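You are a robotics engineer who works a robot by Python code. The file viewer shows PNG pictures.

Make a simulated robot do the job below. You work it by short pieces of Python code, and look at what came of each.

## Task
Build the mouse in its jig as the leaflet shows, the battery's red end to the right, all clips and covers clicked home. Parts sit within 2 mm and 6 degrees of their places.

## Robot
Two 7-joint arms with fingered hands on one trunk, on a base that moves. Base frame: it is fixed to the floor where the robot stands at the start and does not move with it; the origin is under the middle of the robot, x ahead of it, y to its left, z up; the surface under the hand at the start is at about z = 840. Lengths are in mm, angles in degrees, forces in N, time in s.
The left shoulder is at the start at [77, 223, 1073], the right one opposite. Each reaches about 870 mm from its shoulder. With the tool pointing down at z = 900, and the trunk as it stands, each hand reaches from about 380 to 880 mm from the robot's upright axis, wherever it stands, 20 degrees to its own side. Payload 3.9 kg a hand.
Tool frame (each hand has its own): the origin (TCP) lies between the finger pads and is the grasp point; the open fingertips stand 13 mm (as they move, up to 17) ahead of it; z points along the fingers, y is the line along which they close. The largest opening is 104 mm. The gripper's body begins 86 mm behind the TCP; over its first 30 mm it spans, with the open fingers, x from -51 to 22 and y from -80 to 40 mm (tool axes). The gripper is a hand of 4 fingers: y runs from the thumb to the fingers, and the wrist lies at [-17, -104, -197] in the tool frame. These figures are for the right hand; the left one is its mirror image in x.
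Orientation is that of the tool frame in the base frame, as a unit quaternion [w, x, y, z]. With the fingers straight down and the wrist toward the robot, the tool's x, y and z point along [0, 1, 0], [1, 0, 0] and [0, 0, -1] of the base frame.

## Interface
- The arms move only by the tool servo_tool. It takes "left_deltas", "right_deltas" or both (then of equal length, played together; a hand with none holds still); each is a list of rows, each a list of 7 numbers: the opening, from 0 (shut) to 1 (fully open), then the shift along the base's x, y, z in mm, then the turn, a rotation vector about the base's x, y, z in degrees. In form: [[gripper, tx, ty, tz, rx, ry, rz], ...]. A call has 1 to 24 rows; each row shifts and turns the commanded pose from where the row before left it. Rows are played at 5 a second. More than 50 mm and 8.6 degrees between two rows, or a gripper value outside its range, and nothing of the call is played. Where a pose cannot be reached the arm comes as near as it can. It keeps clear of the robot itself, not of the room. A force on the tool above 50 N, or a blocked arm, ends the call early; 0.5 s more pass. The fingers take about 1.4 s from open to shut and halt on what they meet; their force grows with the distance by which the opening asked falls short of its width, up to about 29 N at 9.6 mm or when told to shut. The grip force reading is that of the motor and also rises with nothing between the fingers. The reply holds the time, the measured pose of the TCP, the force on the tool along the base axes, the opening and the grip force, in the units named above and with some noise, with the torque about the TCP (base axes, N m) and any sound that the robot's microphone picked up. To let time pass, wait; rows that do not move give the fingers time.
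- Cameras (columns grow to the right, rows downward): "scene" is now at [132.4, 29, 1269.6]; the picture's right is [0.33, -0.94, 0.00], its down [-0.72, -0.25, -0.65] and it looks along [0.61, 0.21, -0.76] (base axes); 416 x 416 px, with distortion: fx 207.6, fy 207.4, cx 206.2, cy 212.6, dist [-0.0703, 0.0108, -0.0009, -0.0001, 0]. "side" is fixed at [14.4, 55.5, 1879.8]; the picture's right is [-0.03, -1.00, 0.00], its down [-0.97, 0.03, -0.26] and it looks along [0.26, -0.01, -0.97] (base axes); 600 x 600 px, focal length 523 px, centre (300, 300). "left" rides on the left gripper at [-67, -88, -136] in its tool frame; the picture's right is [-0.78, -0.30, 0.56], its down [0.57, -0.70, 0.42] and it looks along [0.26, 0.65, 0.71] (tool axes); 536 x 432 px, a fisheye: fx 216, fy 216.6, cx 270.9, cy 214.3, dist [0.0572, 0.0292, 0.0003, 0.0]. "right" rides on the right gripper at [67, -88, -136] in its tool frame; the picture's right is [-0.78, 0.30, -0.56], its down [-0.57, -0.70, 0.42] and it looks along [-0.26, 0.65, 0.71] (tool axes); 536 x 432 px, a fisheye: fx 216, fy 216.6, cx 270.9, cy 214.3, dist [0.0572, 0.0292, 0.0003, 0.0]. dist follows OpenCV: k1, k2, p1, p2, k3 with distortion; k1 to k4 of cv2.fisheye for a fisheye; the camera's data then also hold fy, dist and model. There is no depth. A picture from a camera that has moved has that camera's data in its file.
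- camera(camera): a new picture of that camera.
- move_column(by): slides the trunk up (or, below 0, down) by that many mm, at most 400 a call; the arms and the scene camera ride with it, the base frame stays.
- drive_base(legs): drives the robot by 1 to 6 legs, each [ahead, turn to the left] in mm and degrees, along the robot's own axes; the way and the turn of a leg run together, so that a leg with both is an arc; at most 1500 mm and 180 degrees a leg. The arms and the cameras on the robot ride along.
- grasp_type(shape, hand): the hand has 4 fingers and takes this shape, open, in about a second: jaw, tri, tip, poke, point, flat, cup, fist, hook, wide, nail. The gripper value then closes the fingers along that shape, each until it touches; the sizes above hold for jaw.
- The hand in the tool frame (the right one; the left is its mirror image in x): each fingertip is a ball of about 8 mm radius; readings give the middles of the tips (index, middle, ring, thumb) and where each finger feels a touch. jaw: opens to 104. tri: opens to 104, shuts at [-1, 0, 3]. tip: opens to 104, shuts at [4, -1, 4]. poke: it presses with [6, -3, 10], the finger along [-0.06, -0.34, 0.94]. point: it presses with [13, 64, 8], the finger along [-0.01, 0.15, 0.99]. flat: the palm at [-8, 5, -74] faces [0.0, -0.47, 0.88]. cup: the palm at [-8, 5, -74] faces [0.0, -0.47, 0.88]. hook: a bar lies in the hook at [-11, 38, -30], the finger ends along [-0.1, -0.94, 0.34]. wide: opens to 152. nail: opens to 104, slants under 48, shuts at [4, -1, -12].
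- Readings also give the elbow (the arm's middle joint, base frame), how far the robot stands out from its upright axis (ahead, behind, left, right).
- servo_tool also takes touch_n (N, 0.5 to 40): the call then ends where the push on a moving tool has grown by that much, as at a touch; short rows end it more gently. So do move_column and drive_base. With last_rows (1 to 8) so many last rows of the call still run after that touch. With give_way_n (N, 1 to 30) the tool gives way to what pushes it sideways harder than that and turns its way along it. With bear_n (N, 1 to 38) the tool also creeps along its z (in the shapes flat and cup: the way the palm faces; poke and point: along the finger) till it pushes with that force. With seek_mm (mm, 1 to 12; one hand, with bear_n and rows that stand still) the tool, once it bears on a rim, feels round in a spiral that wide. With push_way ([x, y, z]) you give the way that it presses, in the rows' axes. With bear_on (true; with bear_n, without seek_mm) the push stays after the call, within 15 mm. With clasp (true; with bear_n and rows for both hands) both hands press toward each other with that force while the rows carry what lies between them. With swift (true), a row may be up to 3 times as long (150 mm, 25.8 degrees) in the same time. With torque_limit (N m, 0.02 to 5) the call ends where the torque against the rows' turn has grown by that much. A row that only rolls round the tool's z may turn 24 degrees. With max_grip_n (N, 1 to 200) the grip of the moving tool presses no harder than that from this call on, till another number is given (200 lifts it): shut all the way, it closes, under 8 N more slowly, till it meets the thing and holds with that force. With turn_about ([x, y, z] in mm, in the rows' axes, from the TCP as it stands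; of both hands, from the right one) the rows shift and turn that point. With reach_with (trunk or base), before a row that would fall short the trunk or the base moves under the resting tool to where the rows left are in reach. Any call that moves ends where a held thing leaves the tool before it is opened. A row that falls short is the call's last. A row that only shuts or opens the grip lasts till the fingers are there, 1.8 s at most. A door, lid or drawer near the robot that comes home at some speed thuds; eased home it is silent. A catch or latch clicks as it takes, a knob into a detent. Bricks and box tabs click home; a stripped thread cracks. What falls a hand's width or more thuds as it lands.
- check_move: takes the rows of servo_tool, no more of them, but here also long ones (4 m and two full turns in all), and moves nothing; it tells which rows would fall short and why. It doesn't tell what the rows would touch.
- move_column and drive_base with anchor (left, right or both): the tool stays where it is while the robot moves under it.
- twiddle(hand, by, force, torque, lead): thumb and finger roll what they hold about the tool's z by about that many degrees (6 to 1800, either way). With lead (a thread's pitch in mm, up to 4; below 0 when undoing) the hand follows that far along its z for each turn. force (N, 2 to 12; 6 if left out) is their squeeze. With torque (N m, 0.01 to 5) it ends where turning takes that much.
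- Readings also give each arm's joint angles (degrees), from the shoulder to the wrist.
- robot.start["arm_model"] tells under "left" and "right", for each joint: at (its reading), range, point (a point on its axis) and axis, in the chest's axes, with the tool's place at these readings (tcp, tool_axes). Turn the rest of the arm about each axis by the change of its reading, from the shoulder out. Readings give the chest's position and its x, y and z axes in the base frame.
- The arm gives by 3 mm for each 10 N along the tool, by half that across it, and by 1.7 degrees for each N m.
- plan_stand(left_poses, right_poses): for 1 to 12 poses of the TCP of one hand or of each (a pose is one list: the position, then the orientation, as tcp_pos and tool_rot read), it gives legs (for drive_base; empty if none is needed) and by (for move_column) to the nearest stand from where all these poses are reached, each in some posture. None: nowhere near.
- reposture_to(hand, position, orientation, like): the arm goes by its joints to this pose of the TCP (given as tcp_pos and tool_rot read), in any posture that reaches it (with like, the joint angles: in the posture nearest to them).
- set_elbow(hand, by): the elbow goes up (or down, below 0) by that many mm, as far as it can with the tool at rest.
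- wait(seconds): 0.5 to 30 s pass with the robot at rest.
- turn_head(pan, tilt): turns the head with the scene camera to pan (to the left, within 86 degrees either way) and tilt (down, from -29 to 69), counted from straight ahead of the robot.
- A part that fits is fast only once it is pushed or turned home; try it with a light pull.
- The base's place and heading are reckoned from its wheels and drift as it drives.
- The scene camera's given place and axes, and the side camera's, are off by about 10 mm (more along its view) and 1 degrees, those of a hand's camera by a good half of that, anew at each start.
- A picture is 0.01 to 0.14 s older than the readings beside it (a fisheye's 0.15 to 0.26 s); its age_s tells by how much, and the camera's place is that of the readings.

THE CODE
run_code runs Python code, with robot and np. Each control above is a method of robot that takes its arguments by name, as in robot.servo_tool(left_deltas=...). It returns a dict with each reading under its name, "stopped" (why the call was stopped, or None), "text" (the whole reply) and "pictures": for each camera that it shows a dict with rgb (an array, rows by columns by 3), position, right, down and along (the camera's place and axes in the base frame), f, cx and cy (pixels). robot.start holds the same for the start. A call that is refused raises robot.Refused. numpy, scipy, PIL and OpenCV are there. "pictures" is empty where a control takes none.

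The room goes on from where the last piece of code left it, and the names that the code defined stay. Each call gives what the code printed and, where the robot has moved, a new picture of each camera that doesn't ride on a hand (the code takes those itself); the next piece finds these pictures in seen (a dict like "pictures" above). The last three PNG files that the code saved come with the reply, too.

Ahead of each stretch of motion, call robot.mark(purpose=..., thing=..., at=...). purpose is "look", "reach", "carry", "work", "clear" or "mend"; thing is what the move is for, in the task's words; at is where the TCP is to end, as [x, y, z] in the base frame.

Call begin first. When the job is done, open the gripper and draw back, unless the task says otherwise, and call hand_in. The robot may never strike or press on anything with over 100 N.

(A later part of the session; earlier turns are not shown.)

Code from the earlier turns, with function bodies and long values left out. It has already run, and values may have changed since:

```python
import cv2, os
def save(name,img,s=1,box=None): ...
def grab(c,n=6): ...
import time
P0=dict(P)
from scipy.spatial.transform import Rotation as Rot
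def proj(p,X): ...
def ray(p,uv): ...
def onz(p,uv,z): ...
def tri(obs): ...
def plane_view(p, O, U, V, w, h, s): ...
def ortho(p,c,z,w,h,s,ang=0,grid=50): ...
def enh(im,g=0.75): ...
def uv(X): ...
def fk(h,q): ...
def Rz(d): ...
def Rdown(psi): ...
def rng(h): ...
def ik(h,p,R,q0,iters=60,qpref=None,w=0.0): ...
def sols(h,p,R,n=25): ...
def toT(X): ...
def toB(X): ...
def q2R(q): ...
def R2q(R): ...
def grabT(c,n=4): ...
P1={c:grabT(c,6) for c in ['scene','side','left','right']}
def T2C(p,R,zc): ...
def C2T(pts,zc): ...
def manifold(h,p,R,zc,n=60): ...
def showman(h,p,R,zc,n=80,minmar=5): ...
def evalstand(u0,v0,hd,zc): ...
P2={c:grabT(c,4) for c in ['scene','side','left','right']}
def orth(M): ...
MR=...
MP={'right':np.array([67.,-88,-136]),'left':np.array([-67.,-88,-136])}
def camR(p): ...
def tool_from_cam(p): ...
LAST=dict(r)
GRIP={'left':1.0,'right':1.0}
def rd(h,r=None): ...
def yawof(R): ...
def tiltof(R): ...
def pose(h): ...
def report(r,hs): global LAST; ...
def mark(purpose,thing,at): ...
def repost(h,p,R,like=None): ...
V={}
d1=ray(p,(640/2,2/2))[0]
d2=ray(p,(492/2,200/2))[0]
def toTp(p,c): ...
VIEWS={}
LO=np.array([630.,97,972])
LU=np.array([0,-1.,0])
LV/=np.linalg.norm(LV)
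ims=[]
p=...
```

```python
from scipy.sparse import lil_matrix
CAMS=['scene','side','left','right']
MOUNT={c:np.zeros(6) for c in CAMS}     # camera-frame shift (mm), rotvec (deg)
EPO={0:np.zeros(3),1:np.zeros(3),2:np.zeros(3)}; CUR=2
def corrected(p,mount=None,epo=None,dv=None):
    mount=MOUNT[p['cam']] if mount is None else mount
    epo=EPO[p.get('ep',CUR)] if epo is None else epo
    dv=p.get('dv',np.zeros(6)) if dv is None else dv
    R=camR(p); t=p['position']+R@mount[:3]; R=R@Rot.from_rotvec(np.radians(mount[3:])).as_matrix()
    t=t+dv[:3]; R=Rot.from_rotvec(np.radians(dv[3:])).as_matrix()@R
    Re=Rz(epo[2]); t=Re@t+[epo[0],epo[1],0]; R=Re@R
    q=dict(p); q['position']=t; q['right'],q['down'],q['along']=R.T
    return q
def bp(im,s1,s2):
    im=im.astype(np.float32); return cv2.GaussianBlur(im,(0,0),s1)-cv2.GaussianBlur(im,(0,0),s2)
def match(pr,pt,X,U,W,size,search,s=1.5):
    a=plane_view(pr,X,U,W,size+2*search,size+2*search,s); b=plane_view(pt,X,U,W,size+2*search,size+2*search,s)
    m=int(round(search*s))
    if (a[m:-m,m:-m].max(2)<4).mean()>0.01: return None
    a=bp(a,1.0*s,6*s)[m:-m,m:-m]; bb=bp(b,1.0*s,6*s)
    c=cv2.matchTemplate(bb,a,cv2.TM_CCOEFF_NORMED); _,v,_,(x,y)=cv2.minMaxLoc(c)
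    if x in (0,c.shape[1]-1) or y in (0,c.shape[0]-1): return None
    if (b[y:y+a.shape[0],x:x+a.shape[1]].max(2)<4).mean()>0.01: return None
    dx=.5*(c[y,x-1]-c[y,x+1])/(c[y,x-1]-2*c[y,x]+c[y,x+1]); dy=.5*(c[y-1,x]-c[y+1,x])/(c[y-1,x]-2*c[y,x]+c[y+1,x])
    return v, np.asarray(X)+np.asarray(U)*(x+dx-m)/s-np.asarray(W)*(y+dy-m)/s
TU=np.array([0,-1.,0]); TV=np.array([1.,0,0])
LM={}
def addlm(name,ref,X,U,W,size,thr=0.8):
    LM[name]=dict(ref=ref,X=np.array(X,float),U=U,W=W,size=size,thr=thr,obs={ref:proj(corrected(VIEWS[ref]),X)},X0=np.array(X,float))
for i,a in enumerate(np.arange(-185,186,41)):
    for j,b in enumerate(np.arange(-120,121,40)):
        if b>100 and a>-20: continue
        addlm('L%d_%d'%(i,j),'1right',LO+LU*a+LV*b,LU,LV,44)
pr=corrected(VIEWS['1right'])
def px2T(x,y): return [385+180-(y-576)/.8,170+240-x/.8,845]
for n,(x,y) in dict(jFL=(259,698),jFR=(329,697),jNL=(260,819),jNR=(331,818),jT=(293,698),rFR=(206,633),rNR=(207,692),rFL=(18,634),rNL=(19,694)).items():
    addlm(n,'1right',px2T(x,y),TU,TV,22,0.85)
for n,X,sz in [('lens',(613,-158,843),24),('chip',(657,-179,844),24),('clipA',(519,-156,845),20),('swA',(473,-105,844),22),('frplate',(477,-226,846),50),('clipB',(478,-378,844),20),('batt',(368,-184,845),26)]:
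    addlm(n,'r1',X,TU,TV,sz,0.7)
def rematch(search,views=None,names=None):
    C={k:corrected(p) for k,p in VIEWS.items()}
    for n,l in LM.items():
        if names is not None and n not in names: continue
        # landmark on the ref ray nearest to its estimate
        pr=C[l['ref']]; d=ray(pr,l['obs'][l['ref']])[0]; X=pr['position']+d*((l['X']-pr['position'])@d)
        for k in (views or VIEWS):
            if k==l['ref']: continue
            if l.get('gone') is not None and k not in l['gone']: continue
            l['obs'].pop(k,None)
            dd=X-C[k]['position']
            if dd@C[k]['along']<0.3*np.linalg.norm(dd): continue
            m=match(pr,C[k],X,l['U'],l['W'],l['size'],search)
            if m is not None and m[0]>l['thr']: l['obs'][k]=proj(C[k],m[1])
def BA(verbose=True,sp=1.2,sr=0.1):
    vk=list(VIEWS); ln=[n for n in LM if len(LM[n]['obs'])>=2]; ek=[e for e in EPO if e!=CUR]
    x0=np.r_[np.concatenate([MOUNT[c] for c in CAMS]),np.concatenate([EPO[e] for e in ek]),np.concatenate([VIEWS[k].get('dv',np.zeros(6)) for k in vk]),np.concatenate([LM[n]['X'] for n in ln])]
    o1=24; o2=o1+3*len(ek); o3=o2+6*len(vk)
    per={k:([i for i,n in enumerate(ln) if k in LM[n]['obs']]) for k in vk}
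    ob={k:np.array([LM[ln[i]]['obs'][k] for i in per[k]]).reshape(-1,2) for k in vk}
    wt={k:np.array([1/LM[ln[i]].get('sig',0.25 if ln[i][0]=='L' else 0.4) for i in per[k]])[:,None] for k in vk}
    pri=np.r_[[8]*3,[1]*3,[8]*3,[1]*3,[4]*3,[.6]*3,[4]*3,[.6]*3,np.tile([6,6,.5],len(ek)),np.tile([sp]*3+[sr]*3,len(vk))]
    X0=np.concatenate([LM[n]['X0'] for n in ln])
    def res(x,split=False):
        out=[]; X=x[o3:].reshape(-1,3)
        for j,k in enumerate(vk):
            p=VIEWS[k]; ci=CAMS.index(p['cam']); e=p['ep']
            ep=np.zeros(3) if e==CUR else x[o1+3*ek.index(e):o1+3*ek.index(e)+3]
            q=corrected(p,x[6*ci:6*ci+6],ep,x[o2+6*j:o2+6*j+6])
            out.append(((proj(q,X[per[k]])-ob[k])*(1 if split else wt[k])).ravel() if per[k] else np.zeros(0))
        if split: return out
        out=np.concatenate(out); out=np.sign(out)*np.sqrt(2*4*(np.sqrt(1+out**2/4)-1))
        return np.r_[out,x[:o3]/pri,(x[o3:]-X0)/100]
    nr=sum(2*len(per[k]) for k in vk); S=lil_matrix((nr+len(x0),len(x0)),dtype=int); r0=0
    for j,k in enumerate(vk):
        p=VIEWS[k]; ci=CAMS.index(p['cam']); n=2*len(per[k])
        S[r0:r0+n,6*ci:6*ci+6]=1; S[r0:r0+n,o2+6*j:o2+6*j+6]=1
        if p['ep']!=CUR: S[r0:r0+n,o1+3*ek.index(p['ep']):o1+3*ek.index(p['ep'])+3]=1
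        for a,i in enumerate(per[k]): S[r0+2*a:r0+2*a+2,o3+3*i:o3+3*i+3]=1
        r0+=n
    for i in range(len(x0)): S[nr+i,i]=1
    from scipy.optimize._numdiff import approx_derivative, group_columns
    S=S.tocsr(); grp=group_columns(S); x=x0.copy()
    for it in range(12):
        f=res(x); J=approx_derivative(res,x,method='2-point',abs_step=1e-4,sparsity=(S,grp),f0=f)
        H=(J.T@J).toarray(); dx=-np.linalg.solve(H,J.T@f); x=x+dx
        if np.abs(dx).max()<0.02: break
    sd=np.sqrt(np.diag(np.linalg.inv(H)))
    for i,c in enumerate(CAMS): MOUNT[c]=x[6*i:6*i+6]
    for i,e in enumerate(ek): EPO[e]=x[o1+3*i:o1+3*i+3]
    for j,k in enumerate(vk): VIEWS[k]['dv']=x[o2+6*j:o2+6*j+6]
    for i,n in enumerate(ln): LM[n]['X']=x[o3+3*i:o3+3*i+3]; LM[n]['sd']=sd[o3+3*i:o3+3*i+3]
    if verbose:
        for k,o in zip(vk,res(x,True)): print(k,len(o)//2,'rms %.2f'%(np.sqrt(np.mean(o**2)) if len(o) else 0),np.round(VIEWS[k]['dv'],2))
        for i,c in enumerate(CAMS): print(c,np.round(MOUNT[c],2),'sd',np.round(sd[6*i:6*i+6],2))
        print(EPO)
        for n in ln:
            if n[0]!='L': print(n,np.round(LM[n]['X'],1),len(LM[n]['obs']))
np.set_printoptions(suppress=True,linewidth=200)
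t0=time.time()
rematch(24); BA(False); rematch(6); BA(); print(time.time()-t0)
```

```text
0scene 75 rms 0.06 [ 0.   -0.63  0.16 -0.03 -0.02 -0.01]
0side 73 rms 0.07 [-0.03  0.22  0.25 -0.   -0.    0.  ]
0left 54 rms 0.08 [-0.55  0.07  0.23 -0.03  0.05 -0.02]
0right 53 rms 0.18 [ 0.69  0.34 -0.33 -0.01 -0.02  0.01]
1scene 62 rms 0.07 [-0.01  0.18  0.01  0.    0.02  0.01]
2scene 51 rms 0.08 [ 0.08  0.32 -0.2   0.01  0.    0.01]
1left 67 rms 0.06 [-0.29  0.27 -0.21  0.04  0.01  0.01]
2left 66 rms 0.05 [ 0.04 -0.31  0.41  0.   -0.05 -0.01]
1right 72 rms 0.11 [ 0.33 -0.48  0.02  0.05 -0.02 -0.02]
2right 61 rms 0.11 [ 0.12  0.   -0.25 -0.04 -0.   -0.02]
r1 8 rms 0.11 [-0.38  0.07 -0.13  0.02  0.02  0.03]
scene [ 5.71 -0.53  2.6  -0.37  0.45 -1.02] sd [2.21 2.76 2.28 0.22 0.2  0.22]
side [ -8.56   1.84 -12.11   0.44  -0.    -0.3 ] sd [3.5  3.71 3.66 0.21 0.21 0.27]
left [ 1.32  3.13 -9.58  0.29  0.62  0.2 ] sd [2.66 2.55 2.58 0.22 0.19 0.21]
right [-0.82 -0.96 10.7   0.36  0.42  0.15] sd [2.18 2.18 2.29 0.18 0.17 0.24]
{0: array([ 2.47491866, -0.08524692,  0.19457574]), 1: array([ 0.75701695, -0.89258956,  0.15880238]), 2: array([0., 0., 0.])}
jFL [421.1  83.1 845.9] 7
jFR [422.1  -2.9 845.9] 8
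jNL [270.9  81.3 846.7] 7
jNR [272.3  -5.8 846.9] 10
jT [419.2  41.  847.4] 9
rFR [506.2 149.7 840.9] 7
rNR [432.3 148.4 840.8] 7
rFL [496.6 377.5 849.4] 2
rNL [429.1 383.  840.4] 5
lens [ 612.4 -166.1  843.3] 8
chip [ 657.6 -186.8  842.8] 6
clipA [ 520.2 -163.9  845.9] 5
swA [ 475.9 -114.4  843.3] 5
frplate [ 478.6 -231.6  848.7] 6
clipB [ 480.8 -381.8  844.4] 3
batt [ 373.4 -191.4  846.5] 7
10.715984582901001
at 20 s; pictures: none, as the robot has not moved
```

```python
def camtool(h,p):
    # the fitted camera in the tool frame
    q=dict(p); q['position']=MP[h].copy(); q['right'],q['down'],q['along']=MR[h].T
    return corrected(q,None,np.zeros(3),np.zeros(6))
def sphere_outline(p,c,r,n=40):
    d=np.asarray(c,float)-p['position']; L=np.linalg.norm(d); d/=L; a=np.cross(d,[0.3,0.2,1]); a/=np.linalg.norm(a); b=np.cross(d,a); t=np.linspace(0,2*np.pi,n)
    return proj(p,np.asarray(c)+r*(np.outer(np.cos(t),a)+np.outer(np.sin(t),b)))
def zoom(p,box,s,polys=(),g=0.75,pts=()):
    x0,y0,x1,y1=box; im=cv2.resize(enh(p['rgb'],g)[y0:y1,x0:x1],None,fx=s,fy=s,interpolation=cv2.INTER_CUBIC)
    for P_,col in polys:
        cv2.polylines(im,[np.round(((np.asarray(P_)-[x0,y0]+.5)*s-.5)*16).astype(np.int32)],False,col,1,cv2.LINE_AA,4)
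    for q,col in pts:
        cv2.drawMarker(im,tuple(int(round(a)) for a in (np.asarray(q)-[x0,y0]+.5)*s-.5),col,cv2.MARKER_CROSS,9,1)
    return im
ims=[]
for h,k,box in [('right','r1',(215,165,345,365)),('left','2left',(195,165,325,365))]:
    p=VIEWS[k]; ct=camtool(h,p); cn=dict(p); cn['position']=MP[h]; cn['right'],cn['down'],cn['along']=MR[h].T
    ims.append(zoom(p,box,5,[(sphere_outline(ct,t,8),(0,255,0)) for t in LAST[h+'_fingertips']]+[(sphere_outline(cn,t,8),(255,0,0)) for t in LAST[h+'_fingertips']],0.6))
save('a.png',np.hstack(ims))
C={k:corrected(p) for k,p in VIEWS.items()}
print('corner FR',onz(C['r1'],(665/2,680/2),840),onz(C['0right'],(596/2,712/2),840),onz(C['0side'],(360+770/6-.5,230+248/6-.5),840),onz(C['1right'],(683/2,728/2),840))
print('corner back',onz(C['r1'],(478/2,222/2),840),onz(C['0right'],(583/2,343/2),840),onz(C['0side'],(763/2,137/2),840))
print('skirting foot',onz(C['r1'],(200+255/8-.5,385+262/8-.5),0),onz(C['0side'],(360+185/6-.5,230+490/6-.5),0),onz(C['0side'],(360+312/6-.5,230+760/6-.5),0))
for z in (60,80,100): print('skirting top',onz(C['r1'],(200+298/8-.5,385+232/8-.5),z),onz(C['0side'],(360+235/6-.5,230+472/6-.5),z))
save('b.png',enh(np.hstack([ortho(C['0side'],(370,-380),855,160,200,4,grid=20),ortho(C['0scene'],(370,-380),855,160,200,4,grid=20)])))
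```

```text
corner FR [ 228.39591824 -441.83971824  840.        ] [ 229.269672   -443.25131055  840.        ] [ 225.94236832 -441.84345136  840.        ] [ 233.8759534  -457.05698503  840.        ]
corner back [ 774.72773187 -431.62043038  840.        ] [ 772.90994942 -438.94175598  840.        ] [ 773.11345879 -428.36104974  840.        ]
skirting foot [-234.83967678 -442.10350769    0.        ] [ 364.60366747 -429.70578095    0.        ] [ 181.67970232 -435.33490548    0.        ]
skirting top [-200.11311735 -457.90709718   60.        ] [ 353.81460434 -446.93888316   60.        ]
skirting top [-189.28871995 -452.02194522   80.        ] [ 350.30704708 -441.42850826   80.        ]
skirting top [-178.46432255 -446.13679327  100.        ] [ 346.79948982 -435.91813337  100.        ]
at 20 s; pictures: a.png, b.png
```

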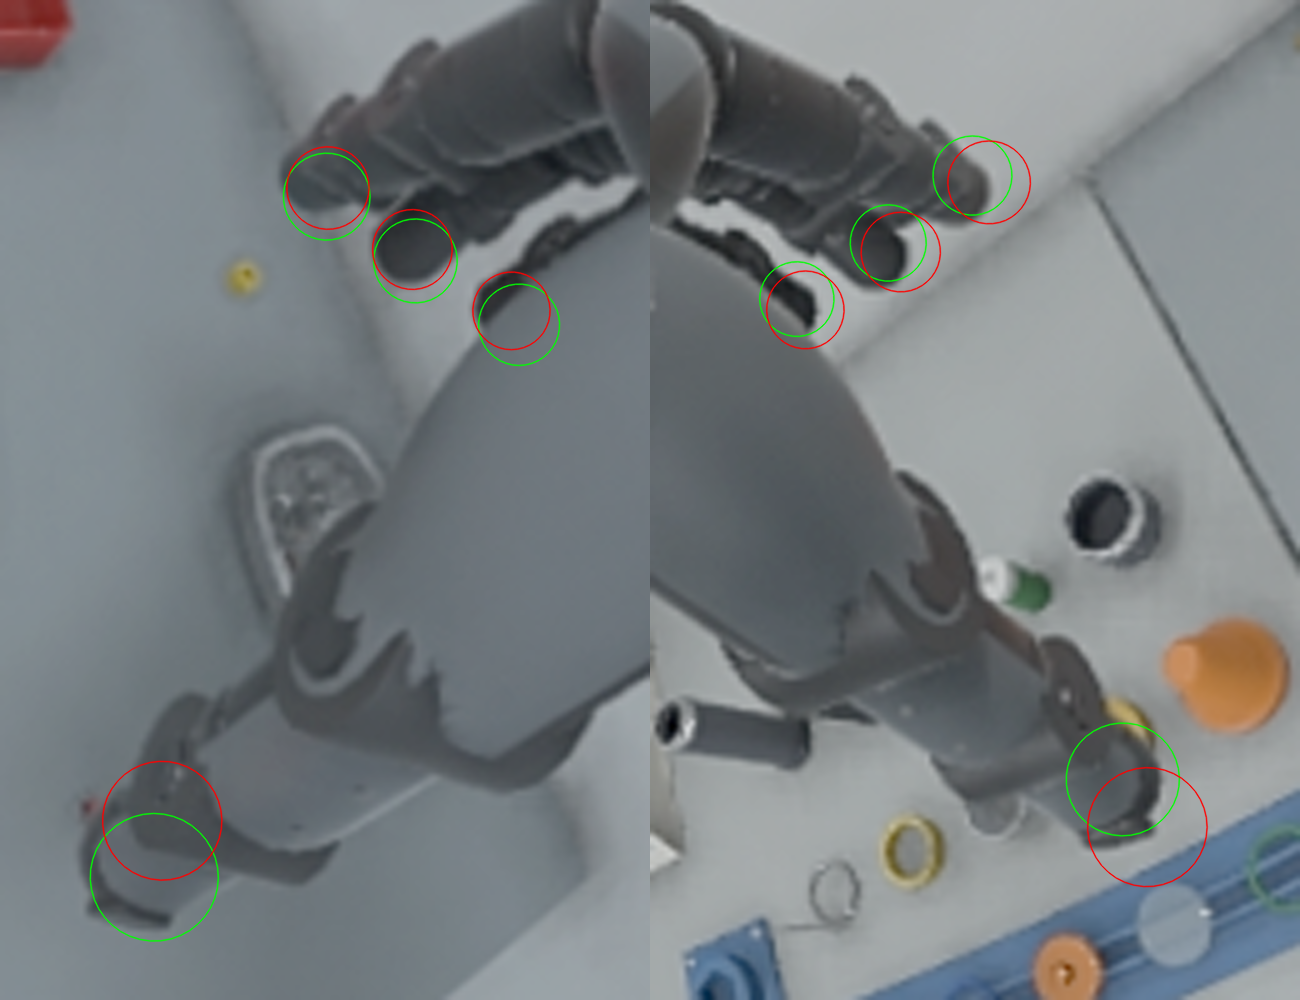

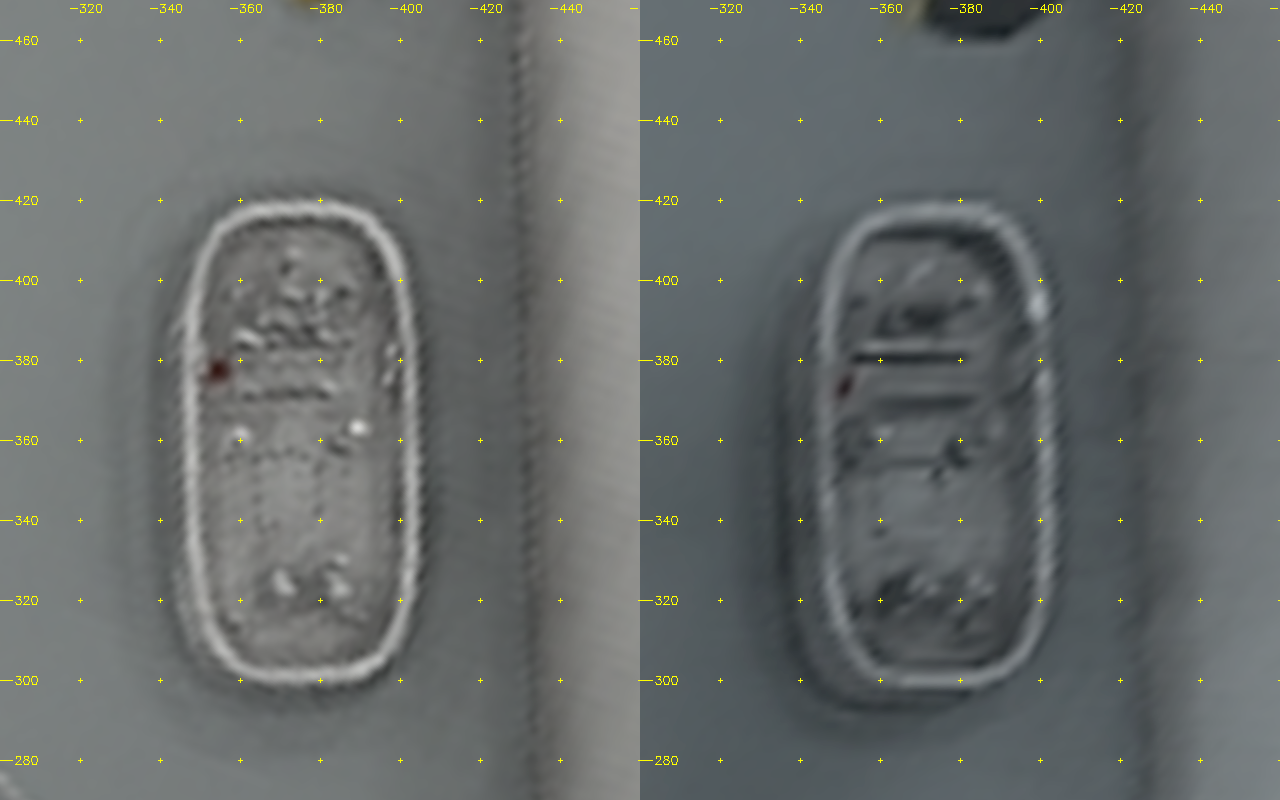

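```python
from scipy.spatial.transform import Slerp
CMD={'right':(np.array([390.,-250,1000]),Rdown(-45)),'left':(np.array([315.8,464,1252.7]),Rdown(-0.2))}
def mkrows(h,wps,step=35,rstep=7.5,smooth=True,nmin=None):
    p,R=CMD[h]; g=GRIP[h]; P_=[p]; R_=[R]; G=[g]
    for w in wps:
        q=np.array(w[0],float); S=R if w[1] is None else (Rdown(w[1]) if np.isscalar(w[1]) else w[1]); gg=g if len(w)<3 or w[2] is None else w[2]
        st=w[3] if len(w)>3 else step
        rv=Rot.from_matrix(S@R.T).as_rotvec()
        n=int(max(1,np.ceil(np.linalg.norm(q-p)/st-1e-6),np.ceil(np.degrees(np.linalg.norm(rv))/rstep-1e-6),np.ceil(abs(gg-g)/0.15-1e-6)))
        for i in range(1,n+1):
            P_.append(p+(q-p)*i/n); R_.append(Rot.from_rotvec(rv*i/n).as_matrix()@R); G.append(g+(gg-g)*i/n)
        p,R,g=q,S,gg
    if smooth and len(P_)>3:
        P2_=[P_[0]]+P_+[P_[-1]]; R2=[R_[0]]+R_+[R_[-1]]
        P_=[P_[0]]+[(P2_[i]+P2_[i+1])/2 for i in range(1,len(P2_)-1)]
        R_=[R_[0]]+[orth(R2[i]+R2[i+1]) for i in range(1,len(R2)-1)]
        G=G+[G[-1]]
    rows=[]
    for i in range(1,len(P_)):
        rv=np.degrees(Rot.from_matrix(R_[i]@R_[i-1].T).as_rotvec())
        rows.append([float(np.clip(G[i],0,1))]+[float(x) for x in toB(P_[i]-P_[i-1])]+[float(x) for x in toB(rv)])
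    return rows,(p,R),g
def chk(h,wps,**k):
    rows,_,_=mkrows(h,wps,**k)
    if len(rows)>24: rows,_,_=mkrows(h,wps,step=100,rstep=20,smooth=False)
    t=robot.check_move(**{h+'_deltas':rows})['text']; print(len(rows),'rows:',t.split('\n')[0]); return 'fall short' not in t
def go(h,wps,step=35,rstep=7.5,smooth=True,check=True,hold=0,quiet=False,**kw):
    rows,end,g=mkrows(h,wps,step,rstep,smooth)
    rows+=[[rows[-1][0],0,0,0,0,0,0]]*hold
    for i in range(0,len(rows),24):
        part=rows[i:i+24]
        if check:
            t=robot.check_move(**{h+'_deltas':part})['text']
            if 'fall short' in t: raise RuntimeError(t)
        r=robot.servo_tool(**{h+'_deltas':part},**kw)
        if r['stopped']: break
    GRIP[h]=g
    if r['stopped'] or 'bear_n' in kw or 'give_way_n' in kw: CMD[h]=rd(h,r)
    else: CMD[h]=end
    report(r,[h]); print('   cmd',np.round(CMD[h][0],1),'out',r['stands out'][2:]); return r
def addview(k,c,n=4):
    VIEWS[k]=dict(grabT(c,n),ep=CUR); VIEWS[k]['rd']=rd(c) if c in CMD else None; VIEWS[k]['cmd']=CMD.get(c); VIEWS[k]['tips']=LAST.get(c+'_fingertips')
    return corrected(VIEWS[k])
mark('reach','bottom shell',[360,-362,905])
r=robot.grasp_type(shape='tip',hand='right'); report(r,['right']); print(r['right_fingertips'])
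r=go('right',[([360,-362,905],-90,0.66)])
print(r['right_fingertips'])
p=addview('r2','right')
save('a.png',enh(p['rgb']),2)
s=grabT('scene',4); save('b.png',enh(s['rgb']),7,(310,170,416,310))
```

```text
right t=21.1 p=[ 390.9 -250.3  999.1] cam-p=[ 390.  -246.5 1000.8] yaw -44.8 tilt [0.03 0.06] F=[-0.1 -0.4  0.4] M=[ 0.    0.   -0.04] w=98.4 gf=0.1 q [ 28 105 -33 132  60 -76  95] elb [  -5 -351 1237] chest z 1162.4
[[12.8, 57.3, 2.8], [-11.9, -3.8, -41.0], [-29.8, -6.7, -50.6], [0.4, -59.8, 0.5]]
right t=23.0 p=[ 359.8 -362.5  905.2] cam-p=[ 360.  -361.6  905.6] yaw -89.9 tilt [-0.13 -0.07] F=[ 0.4 -0.1  0.2] M=[0.02 0.03 0.  ] w=68.2 gf=0.1 q [ 26  94 -43 116  56 -92 125] elb [  14 -358 1180] chest z 1159.7
  >> right joints allow a turn about the tool's z of: [60.0, -80.0]
   cmd [ 360. -362.  905.] out [573.0, 577.0]
[[9.6, 38.8, 4.5], [-11.7, -4.4, -45.5], [-29.8, -6.9, -54.1], [0.5, -42.2, 3.2]]
at 23 s; pictures: scene, side, a.png, b.png
```

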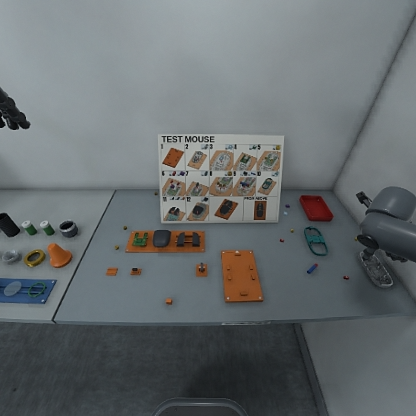

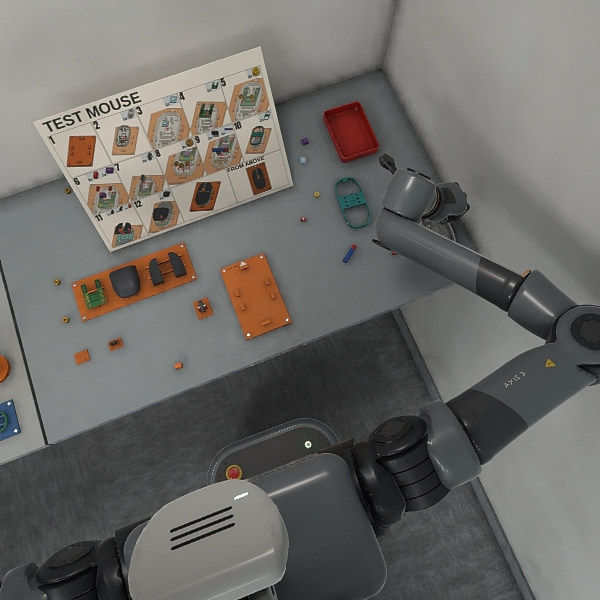

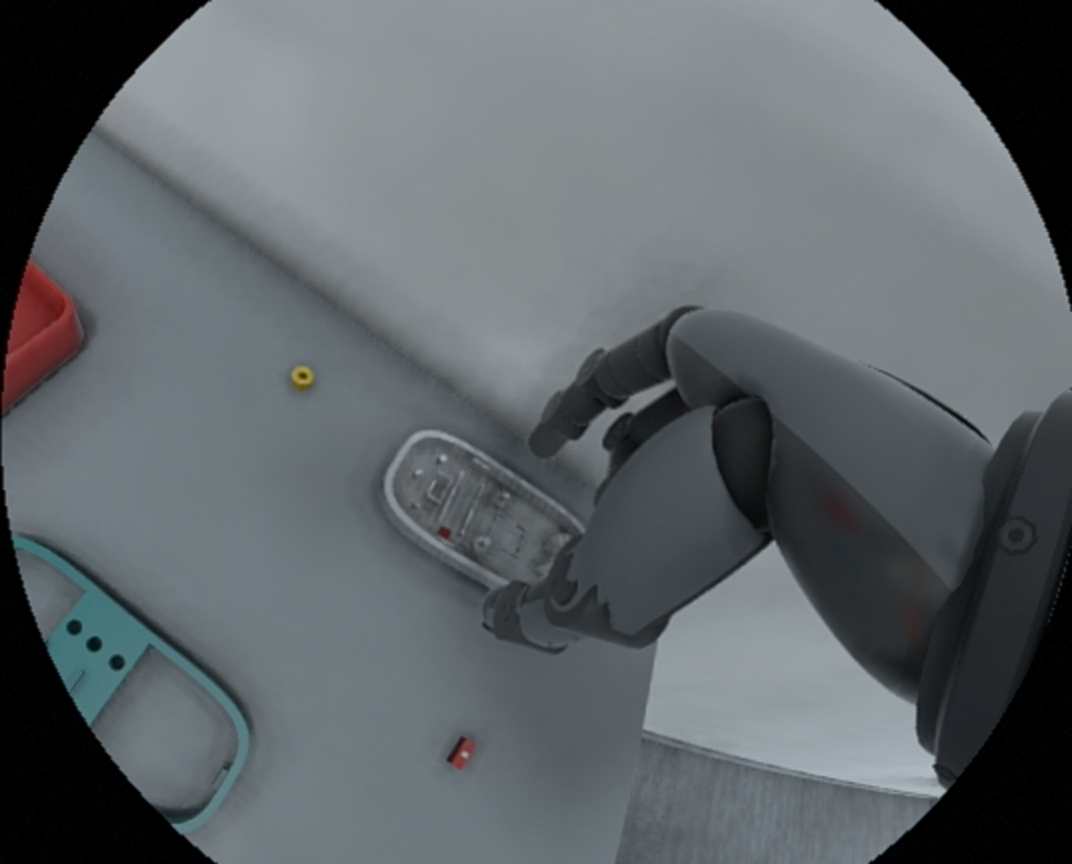

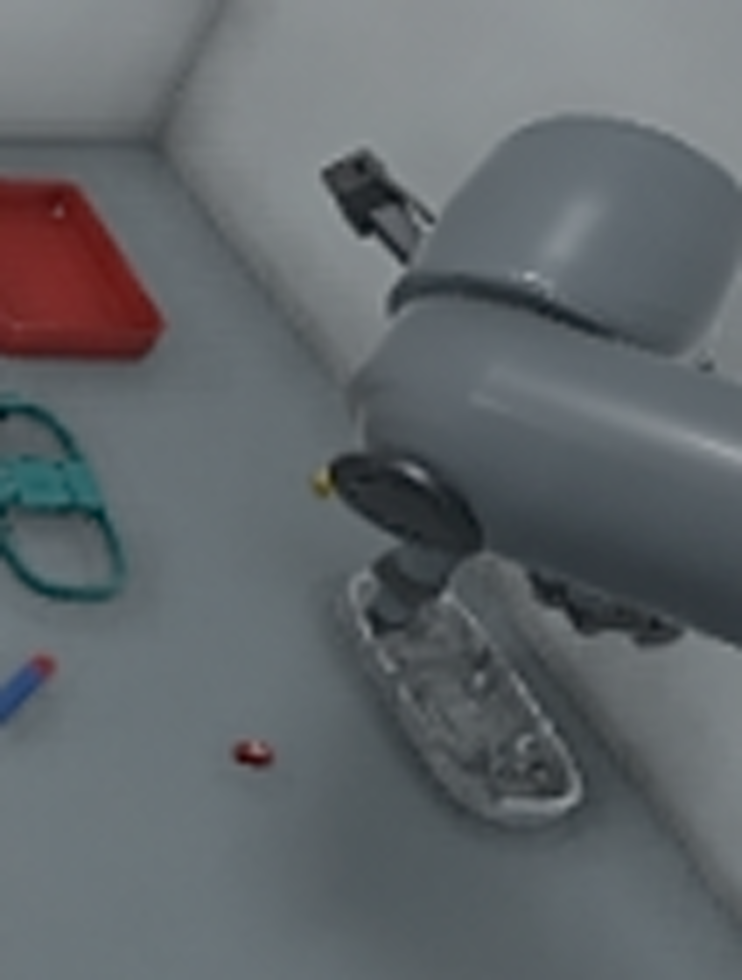

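```python
addlm('swB','r2',onz(p,(461/2,753/2),844),TU,TV,20,0.7)
addlm('shell','r2',onz(p,(440/2,485/2),848),TU,TV,44,0.6)
rematch(8,names=['swB','shell']); rematch(8,views=['r2']); BA()
p=corrected(VIEWS['r2'])
def stretch(im,lo=0.5,hi=99.8):
    a,b=np.percentile(im[im.max(2)>5],[lo,hi]); return np.clip((im.astype(float)-a)/(b-a)*255,0,255).astype(np.uint8)
save('a.png',np.hstack([stretch(ortho(p,(370,-385),852,130,170,6,grid=10)),stretch(ortho(corrected(VIEWS['0side']),(370,-385),852,130,170,6,grid=10))]))
```

```text
0scene 76 rms 0.06 [-0.1  -0.51  0.13 -0.01 -0.01 -0.01]
0side 74 rms 0.07 [-0.05  0.23  0.25 -0.   -0.    0.  ]
0left 54 rms 0.08 [-0.58 -0.12  0.33 -0.05  0.05 -0.01]
0right 53 rms 0.18 [ 0.81  0.4  -0.12 -0.01 -0.02  0.01]
1scene 62 rms 0.07 [ 0.05  0.06  0.09 -0.    0.01  0.  ]
2scene 51 rms 0.08 [ 0.08  0.31 -0.24  0.01  0.01  0.01]
1left 67 rms 0.06 [-0.36  0.22 -0.18  0.04  0.02  0.01]
2left 66 rms 0.05 [-0.03 -0.22  0.27  0.01 -0.04 -0.01]
1right 72 rms 0.11 [ 0.33 -0.3   0.01  0.06 -0.02 -0.01]
2right 61 rms 0.12 [ 0.06  0.31 -0.41 -0.02  0.01 -0.02]
r1 8 rms 0.12 [-0.59 -1.34  0.31 -0.04  0.02  0.  ]
r2 2 rms 0.08 [ 0.4   1.05 -0.48  0.03 -0.    0.01]
scene [ 6.71  0.61  1.33 -0.4   0.58 -0.99] sd [2.03 2.65 2.17 0.21 0.19 0.22]
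side [ -8.56   2.81 -12.04   0.42   0.12  -0.2 ] sd [3.48 3.64 3.61 0.21 0.19 0.27]
left [  3.06   2.97 -10.66   0.35   0.75   0.25] sd [2.53 2.45 2.49 0.22 0.18 0.21]
right [0.   1.28 9.9  0.26 0.52 0.18] sd [2.03 1.9  2.13 0.18 0.17 0.24]
{0: array([ 2.05878662, -0.29871698,  0.18142226]), 1: array([ 0.43482483, -0.58079092,  0.15359918]), 2: array([0., 0., 0.])}
jFL [418.5  80.7 846.4] 7
jFR [419.3  -5.1 846.6] 8
jNL [268.5  79.3 847.4] 7
jNR [269.7  -7.7 847.7] 10
jT [416.5  38.7 847.9] 9
rFR [503.6 147.1 841.3] 7
rNR [429.8 145.9 841.2] 7
rFL [494.6 374.7 849.4] 2
rNL [427.2 380.2 840.5] 5
lens [ 609.  -168.5  844. ] 8
chip [ 654.1 -189.3  843.5] 6
clipA [ 516.9 -166.1  846.8] 5
swA [ 472.8 -116.6  844.2] 5
frplate [ 475.2 -233.6  849.6] 6
clipB [ 477.2 -384.3  845.1] 4
batt [ 370.2 -193.2  847.5] 7
shell [ 391.8 -377.7  851.4] 3
at 23 s; pictures: a.png
```

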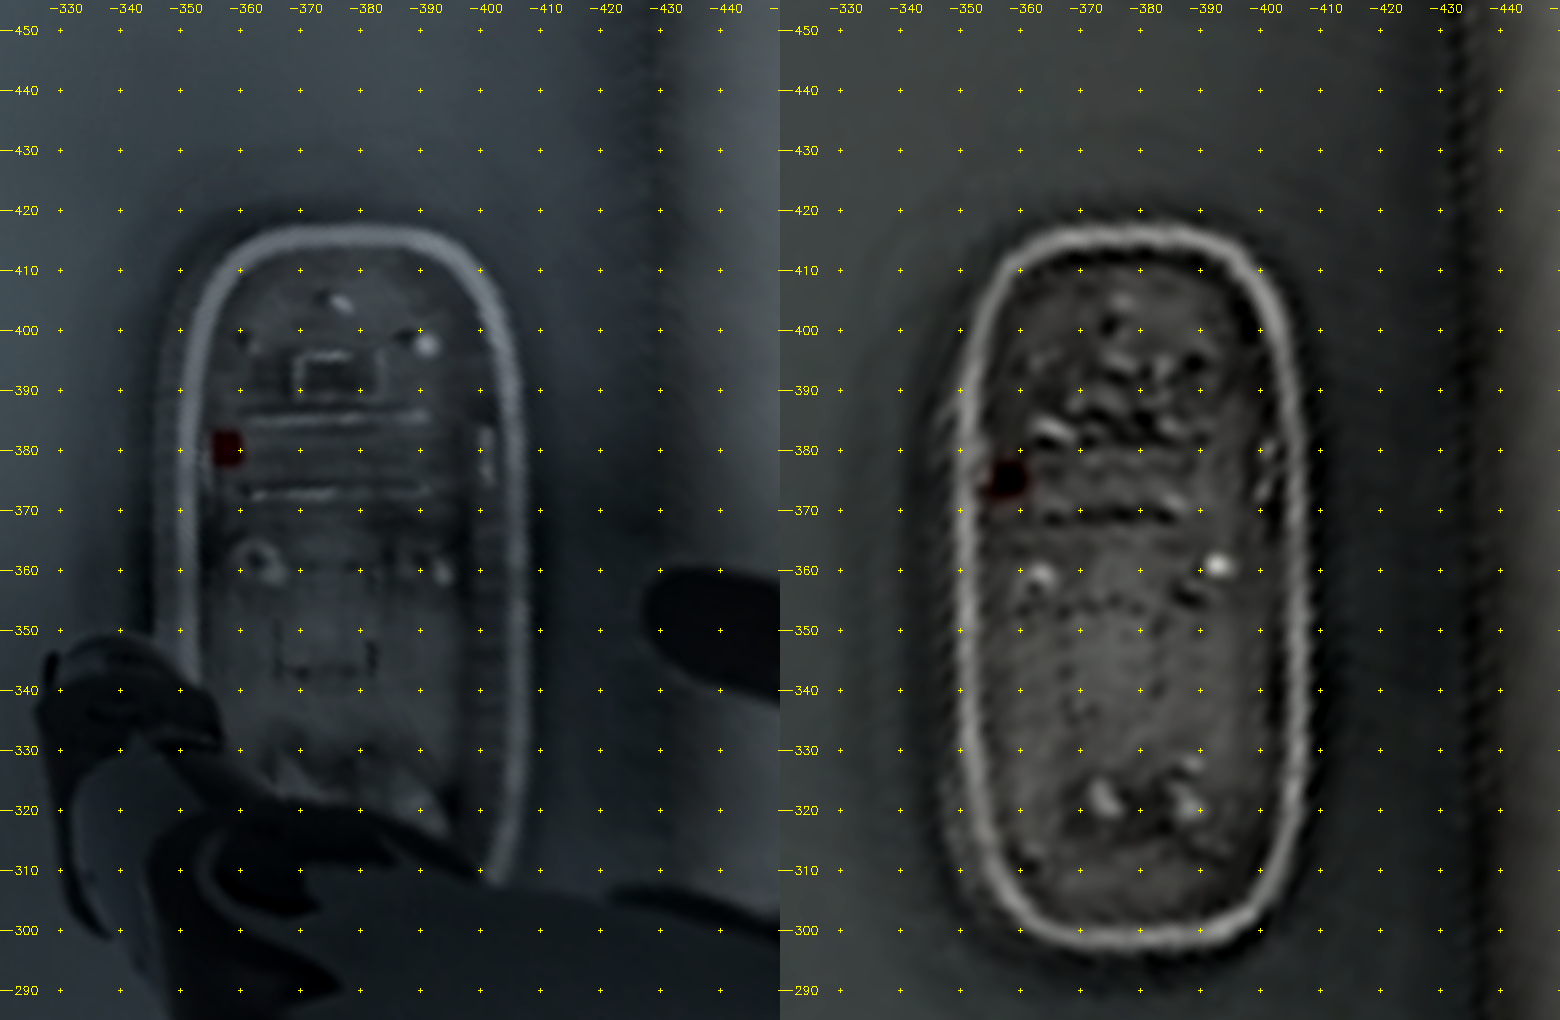

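```python
def tcp_for(c,psi,off):
    R=Rdown(psi) if np.isscalar(psi) else psi
    return np.array(c,float)-R@np.array(off,float)
t=tcp_for([357.3,-378.5,850],-96,[5,-1.7,3.8]); print(t)
mark('reach','bottom shell',t)
r=go('right',[(t+[0,0,26],-96,0.66),(t+[0,0,12],None,None,14)],step=20,touch_n=4)
p=addview('r3','right')
ct=camtool('right',p)
save('a.png',zoom(p,(180,160,380,340),5,[(sphere_outline(ct,x,8),(0,255,0)) for x in LAST['right_fingertips'][::3]],0.6))
save('b.png',stretch(ortho(p,(370,-385),852,130,170,6,grid=10)))
```

```text
[ 352.14969214 -379.66804491  853.8       ]
right t=25.5 p=[ 352.7 -379.5  870.2] cam-p=[ 352.5 -378.3  871.4] yaw -95.9 tilt [-0.02  0.02] F=[0.6 0.2 0.6] M=[ 0.02 -0.02  0.02] w=71.2 gf=0.0 q [ 24  91 -44 112  55 -92 129] elb [  18 -360 1164] chest z 1159.7
  >> right_touch: [-, -, -, [-0.2, -49.2, 12.6]]
  >> right joints allow a turn about the tool's z of: [60.0, -90.0]
  >> stopped in row 4 (right hand): the force on the tool changed by as much as was asked; the commanded pose now lies on the row's line, as far along as the tool got
  STOPPED: stopped in row 4 (right hand): the force on the tool changed by as much as was asked; the commanded pose now lies on the row's line, as far along as the tool got
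   cmd [ 352.7 -379.5  870.2] out [573.0, 586.0]
at 26 s; pictures: scene, side, a.png, b.png
```

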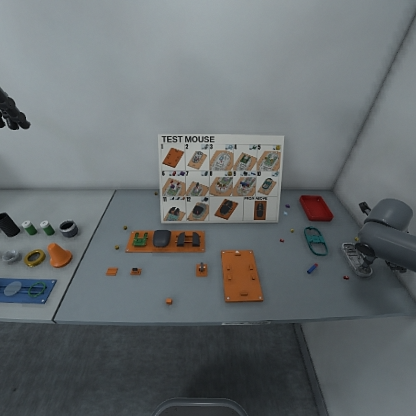

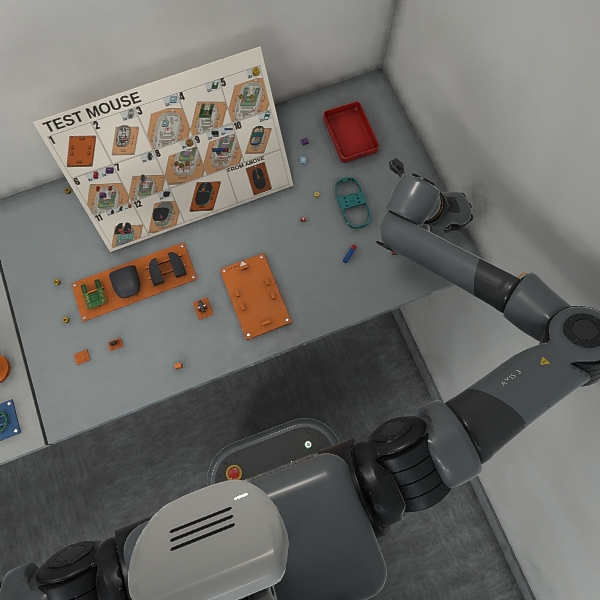

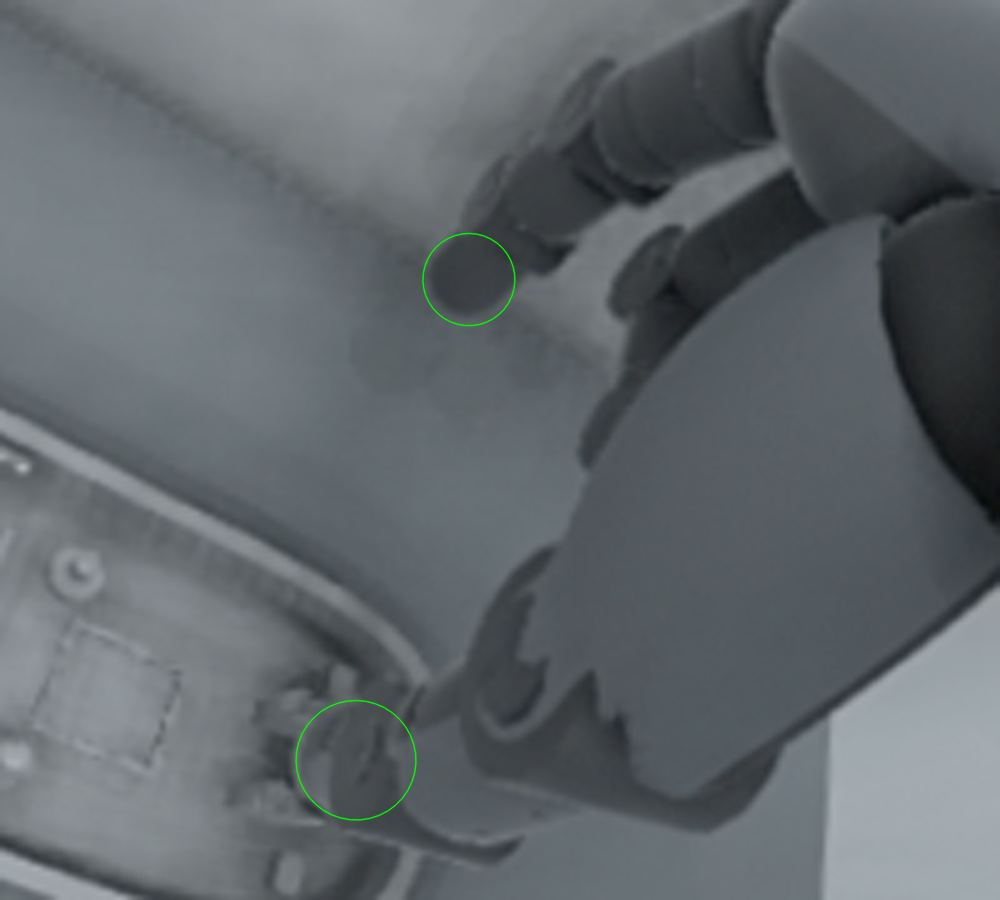

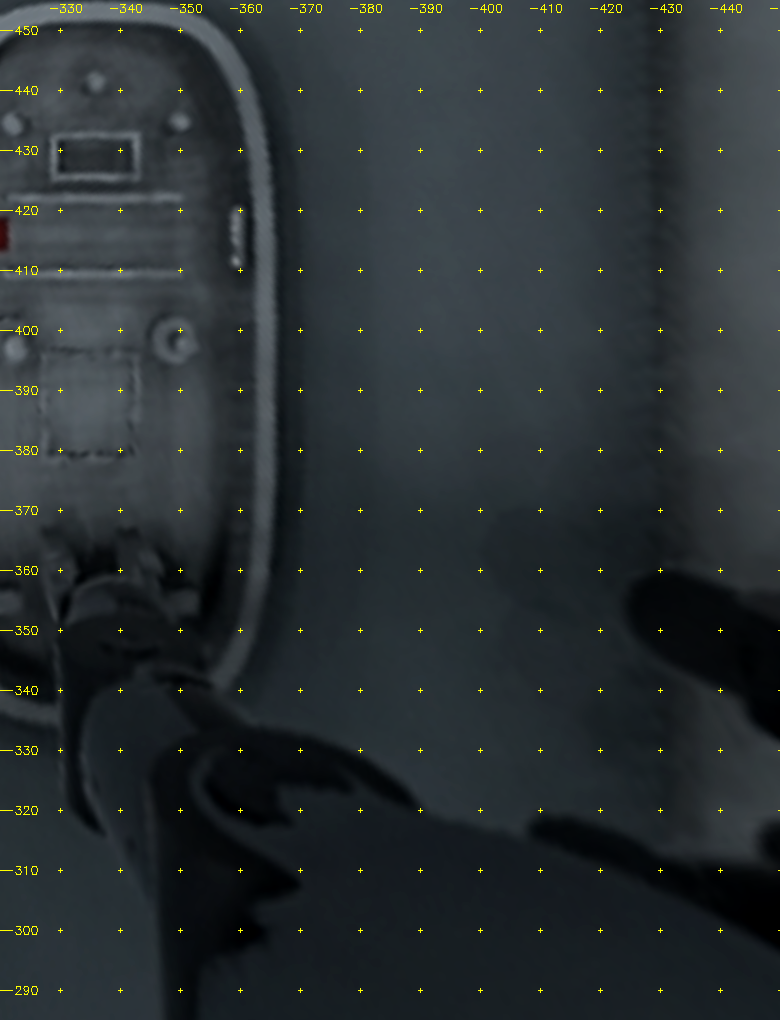

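```python
LM['shell']['gone']=list(VIEWS.keys())[:-1]
t=tcp_for([395,-337.3,850],-96,[5,-1.7,3.8]); print(t)
mark('mend','bottom shell, found in another place',t+[0,0,28])
r=go('right',[([352.7,-379.5,886],-96,0.66,10),(t+[0,0,32],None,None),(t+[0,0,28],None,None)],step=25)
p=addview('r4','right')
save('a.png',enh(p['rgb']),2)
save('b.png',stretch(ortho(p,(400,-340),852,130,170,6,grid=10)))
```

```text
[ 389.84969214 -338.46804491  853.8       ]
right t=27.2 p=[ 390.  -337.8  881.4] cam-p=[ 390.1 -337.5  881.8] yaw -96.0 tilt [-0.14  0.04] F=[-0.2 -0.   0.2] M=[ 0.01 -0.   -0.02] w=68.1 gf=0.0 q [  32   81  -46  108   52 -101  129] elb [  53 -346 1131] chest z 1159.7
  >> right joints allow a turn about the tool's z of: [50.0, -90.0]
   cmd [ 389.8 -338.5  881.8] out [573.0, 562.0]
at 27 s; pictures: scene, side, a.png, b.png
```

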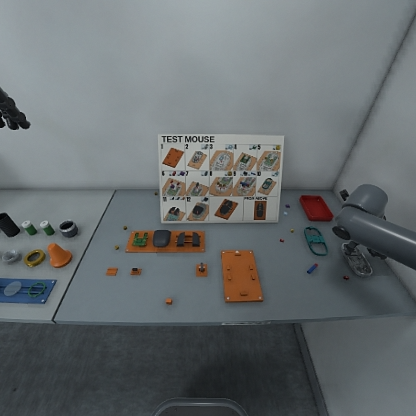

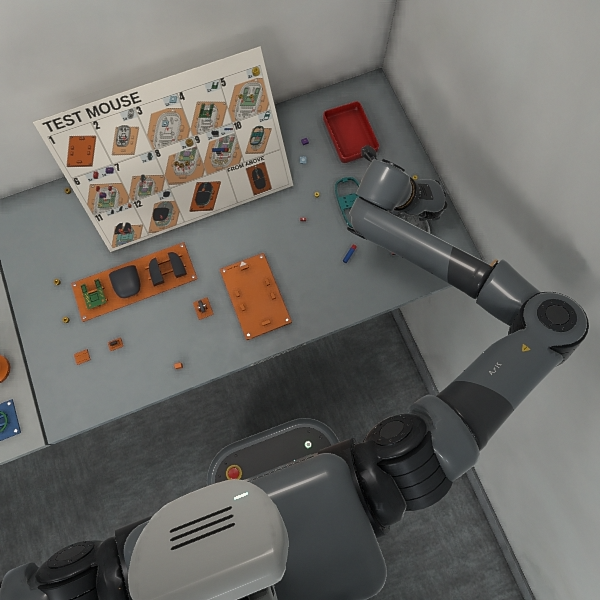

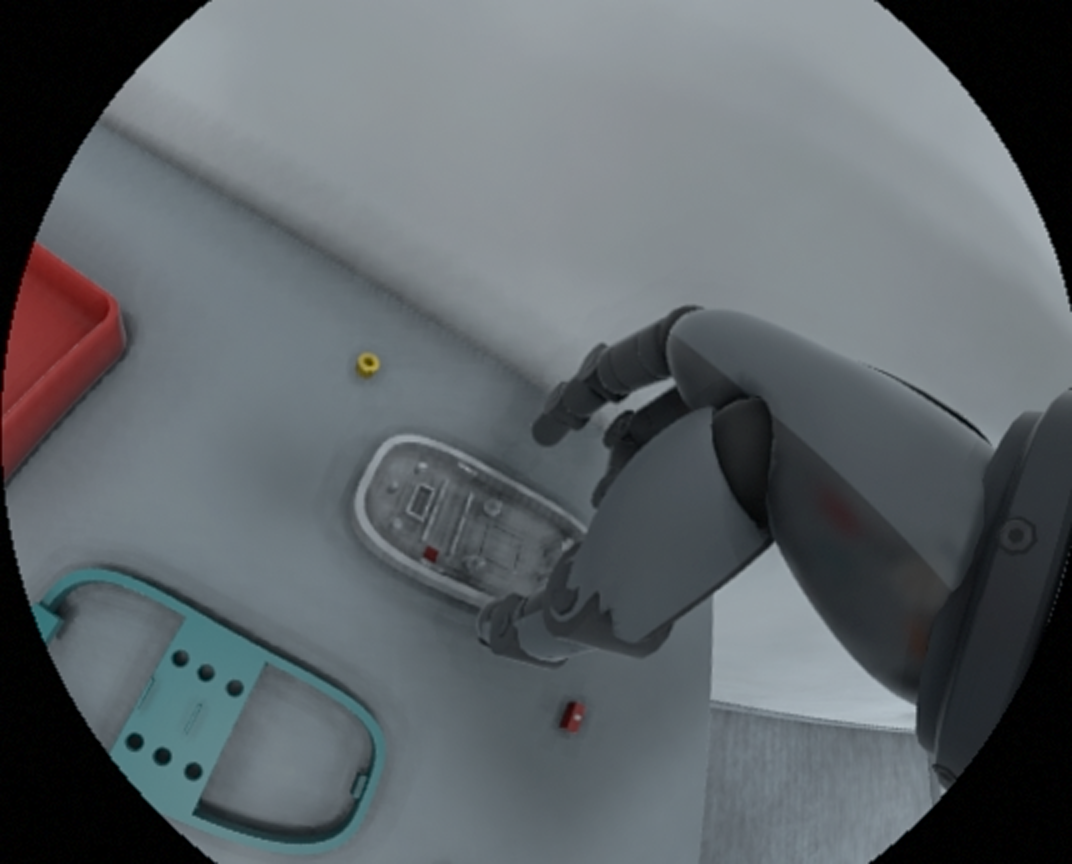

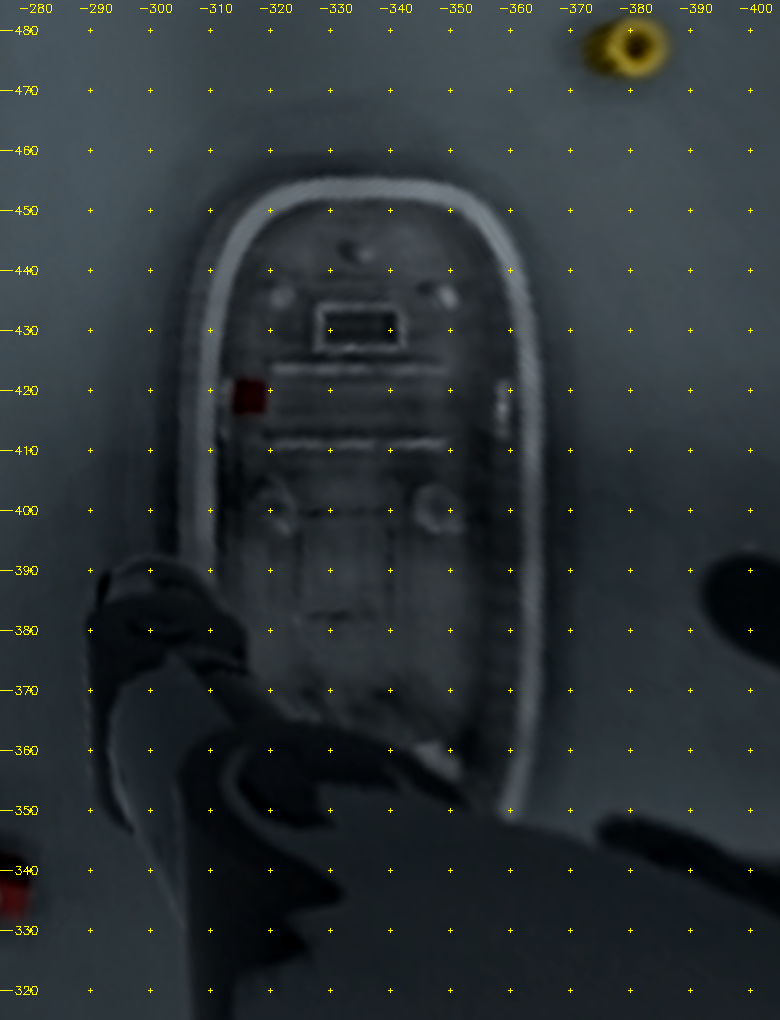

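```python
t=tcp_for([395.5,-336.6,850],-96,[5,-1.7,3.8]); print(t)
mark('reach','bottom shell',t)
r=go('right',[(t+[0,0,8],-96,0.66,7),(t+[0,0,-4],None,None,2)],smooth=False,touch_n=2)
p=addview('r5','right')
print(r['right_fingertips'])
ct=camtool('right',p)
save('a.png',zoom(p,(160,160,380,360),5,[(sphere_outline(ct,x,8),(0,255,0)) for x in LAST['right_fingertips'][::3]],0.6))
```

```text
[ 390.34969214 -337.76804491  853.8       ]
right t=29.9 p=[ 389.9 -338.2  852.8] cam-p=[ 390.4 -335.5  852.8] yaw -95.9 tilt [-0.17 -0.1 ] F=[0.2 0.8 0.5] M=[-0.04  0.03  0.03] w=68.1 gf=0.0 q [ 31  79 -48 106  49 -99 130] elb [  60 -347 1116] chest z 1159.7
  >> right_touch: [[15.5, 44.5, 12.4], -, -, -]
  >> right joints allow a turn about the tool's z of: [50.0, -90.0]
  >> stopped in row 9 (right hand): the force on the tool changed by as much as was asked; the commanded pose now lies on the row's line, as far along as the tool got
  STOPPED: stopped in row 9 (right hand): the force on the tool changed by as much as was asked; the commanded pose now lies on the row's line, as far along as the tool got
   cmd [ 389.9 -338.2  852.8] out [573.0, 559.0]
[[10.9, 40.3, 3.5], [-11.7, -4.4, -45.5], [-29.8, -6.9, -54.1], [0.3, -42.8, 1.4]]
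at 30 s; pictures: scene, side, a.png
```

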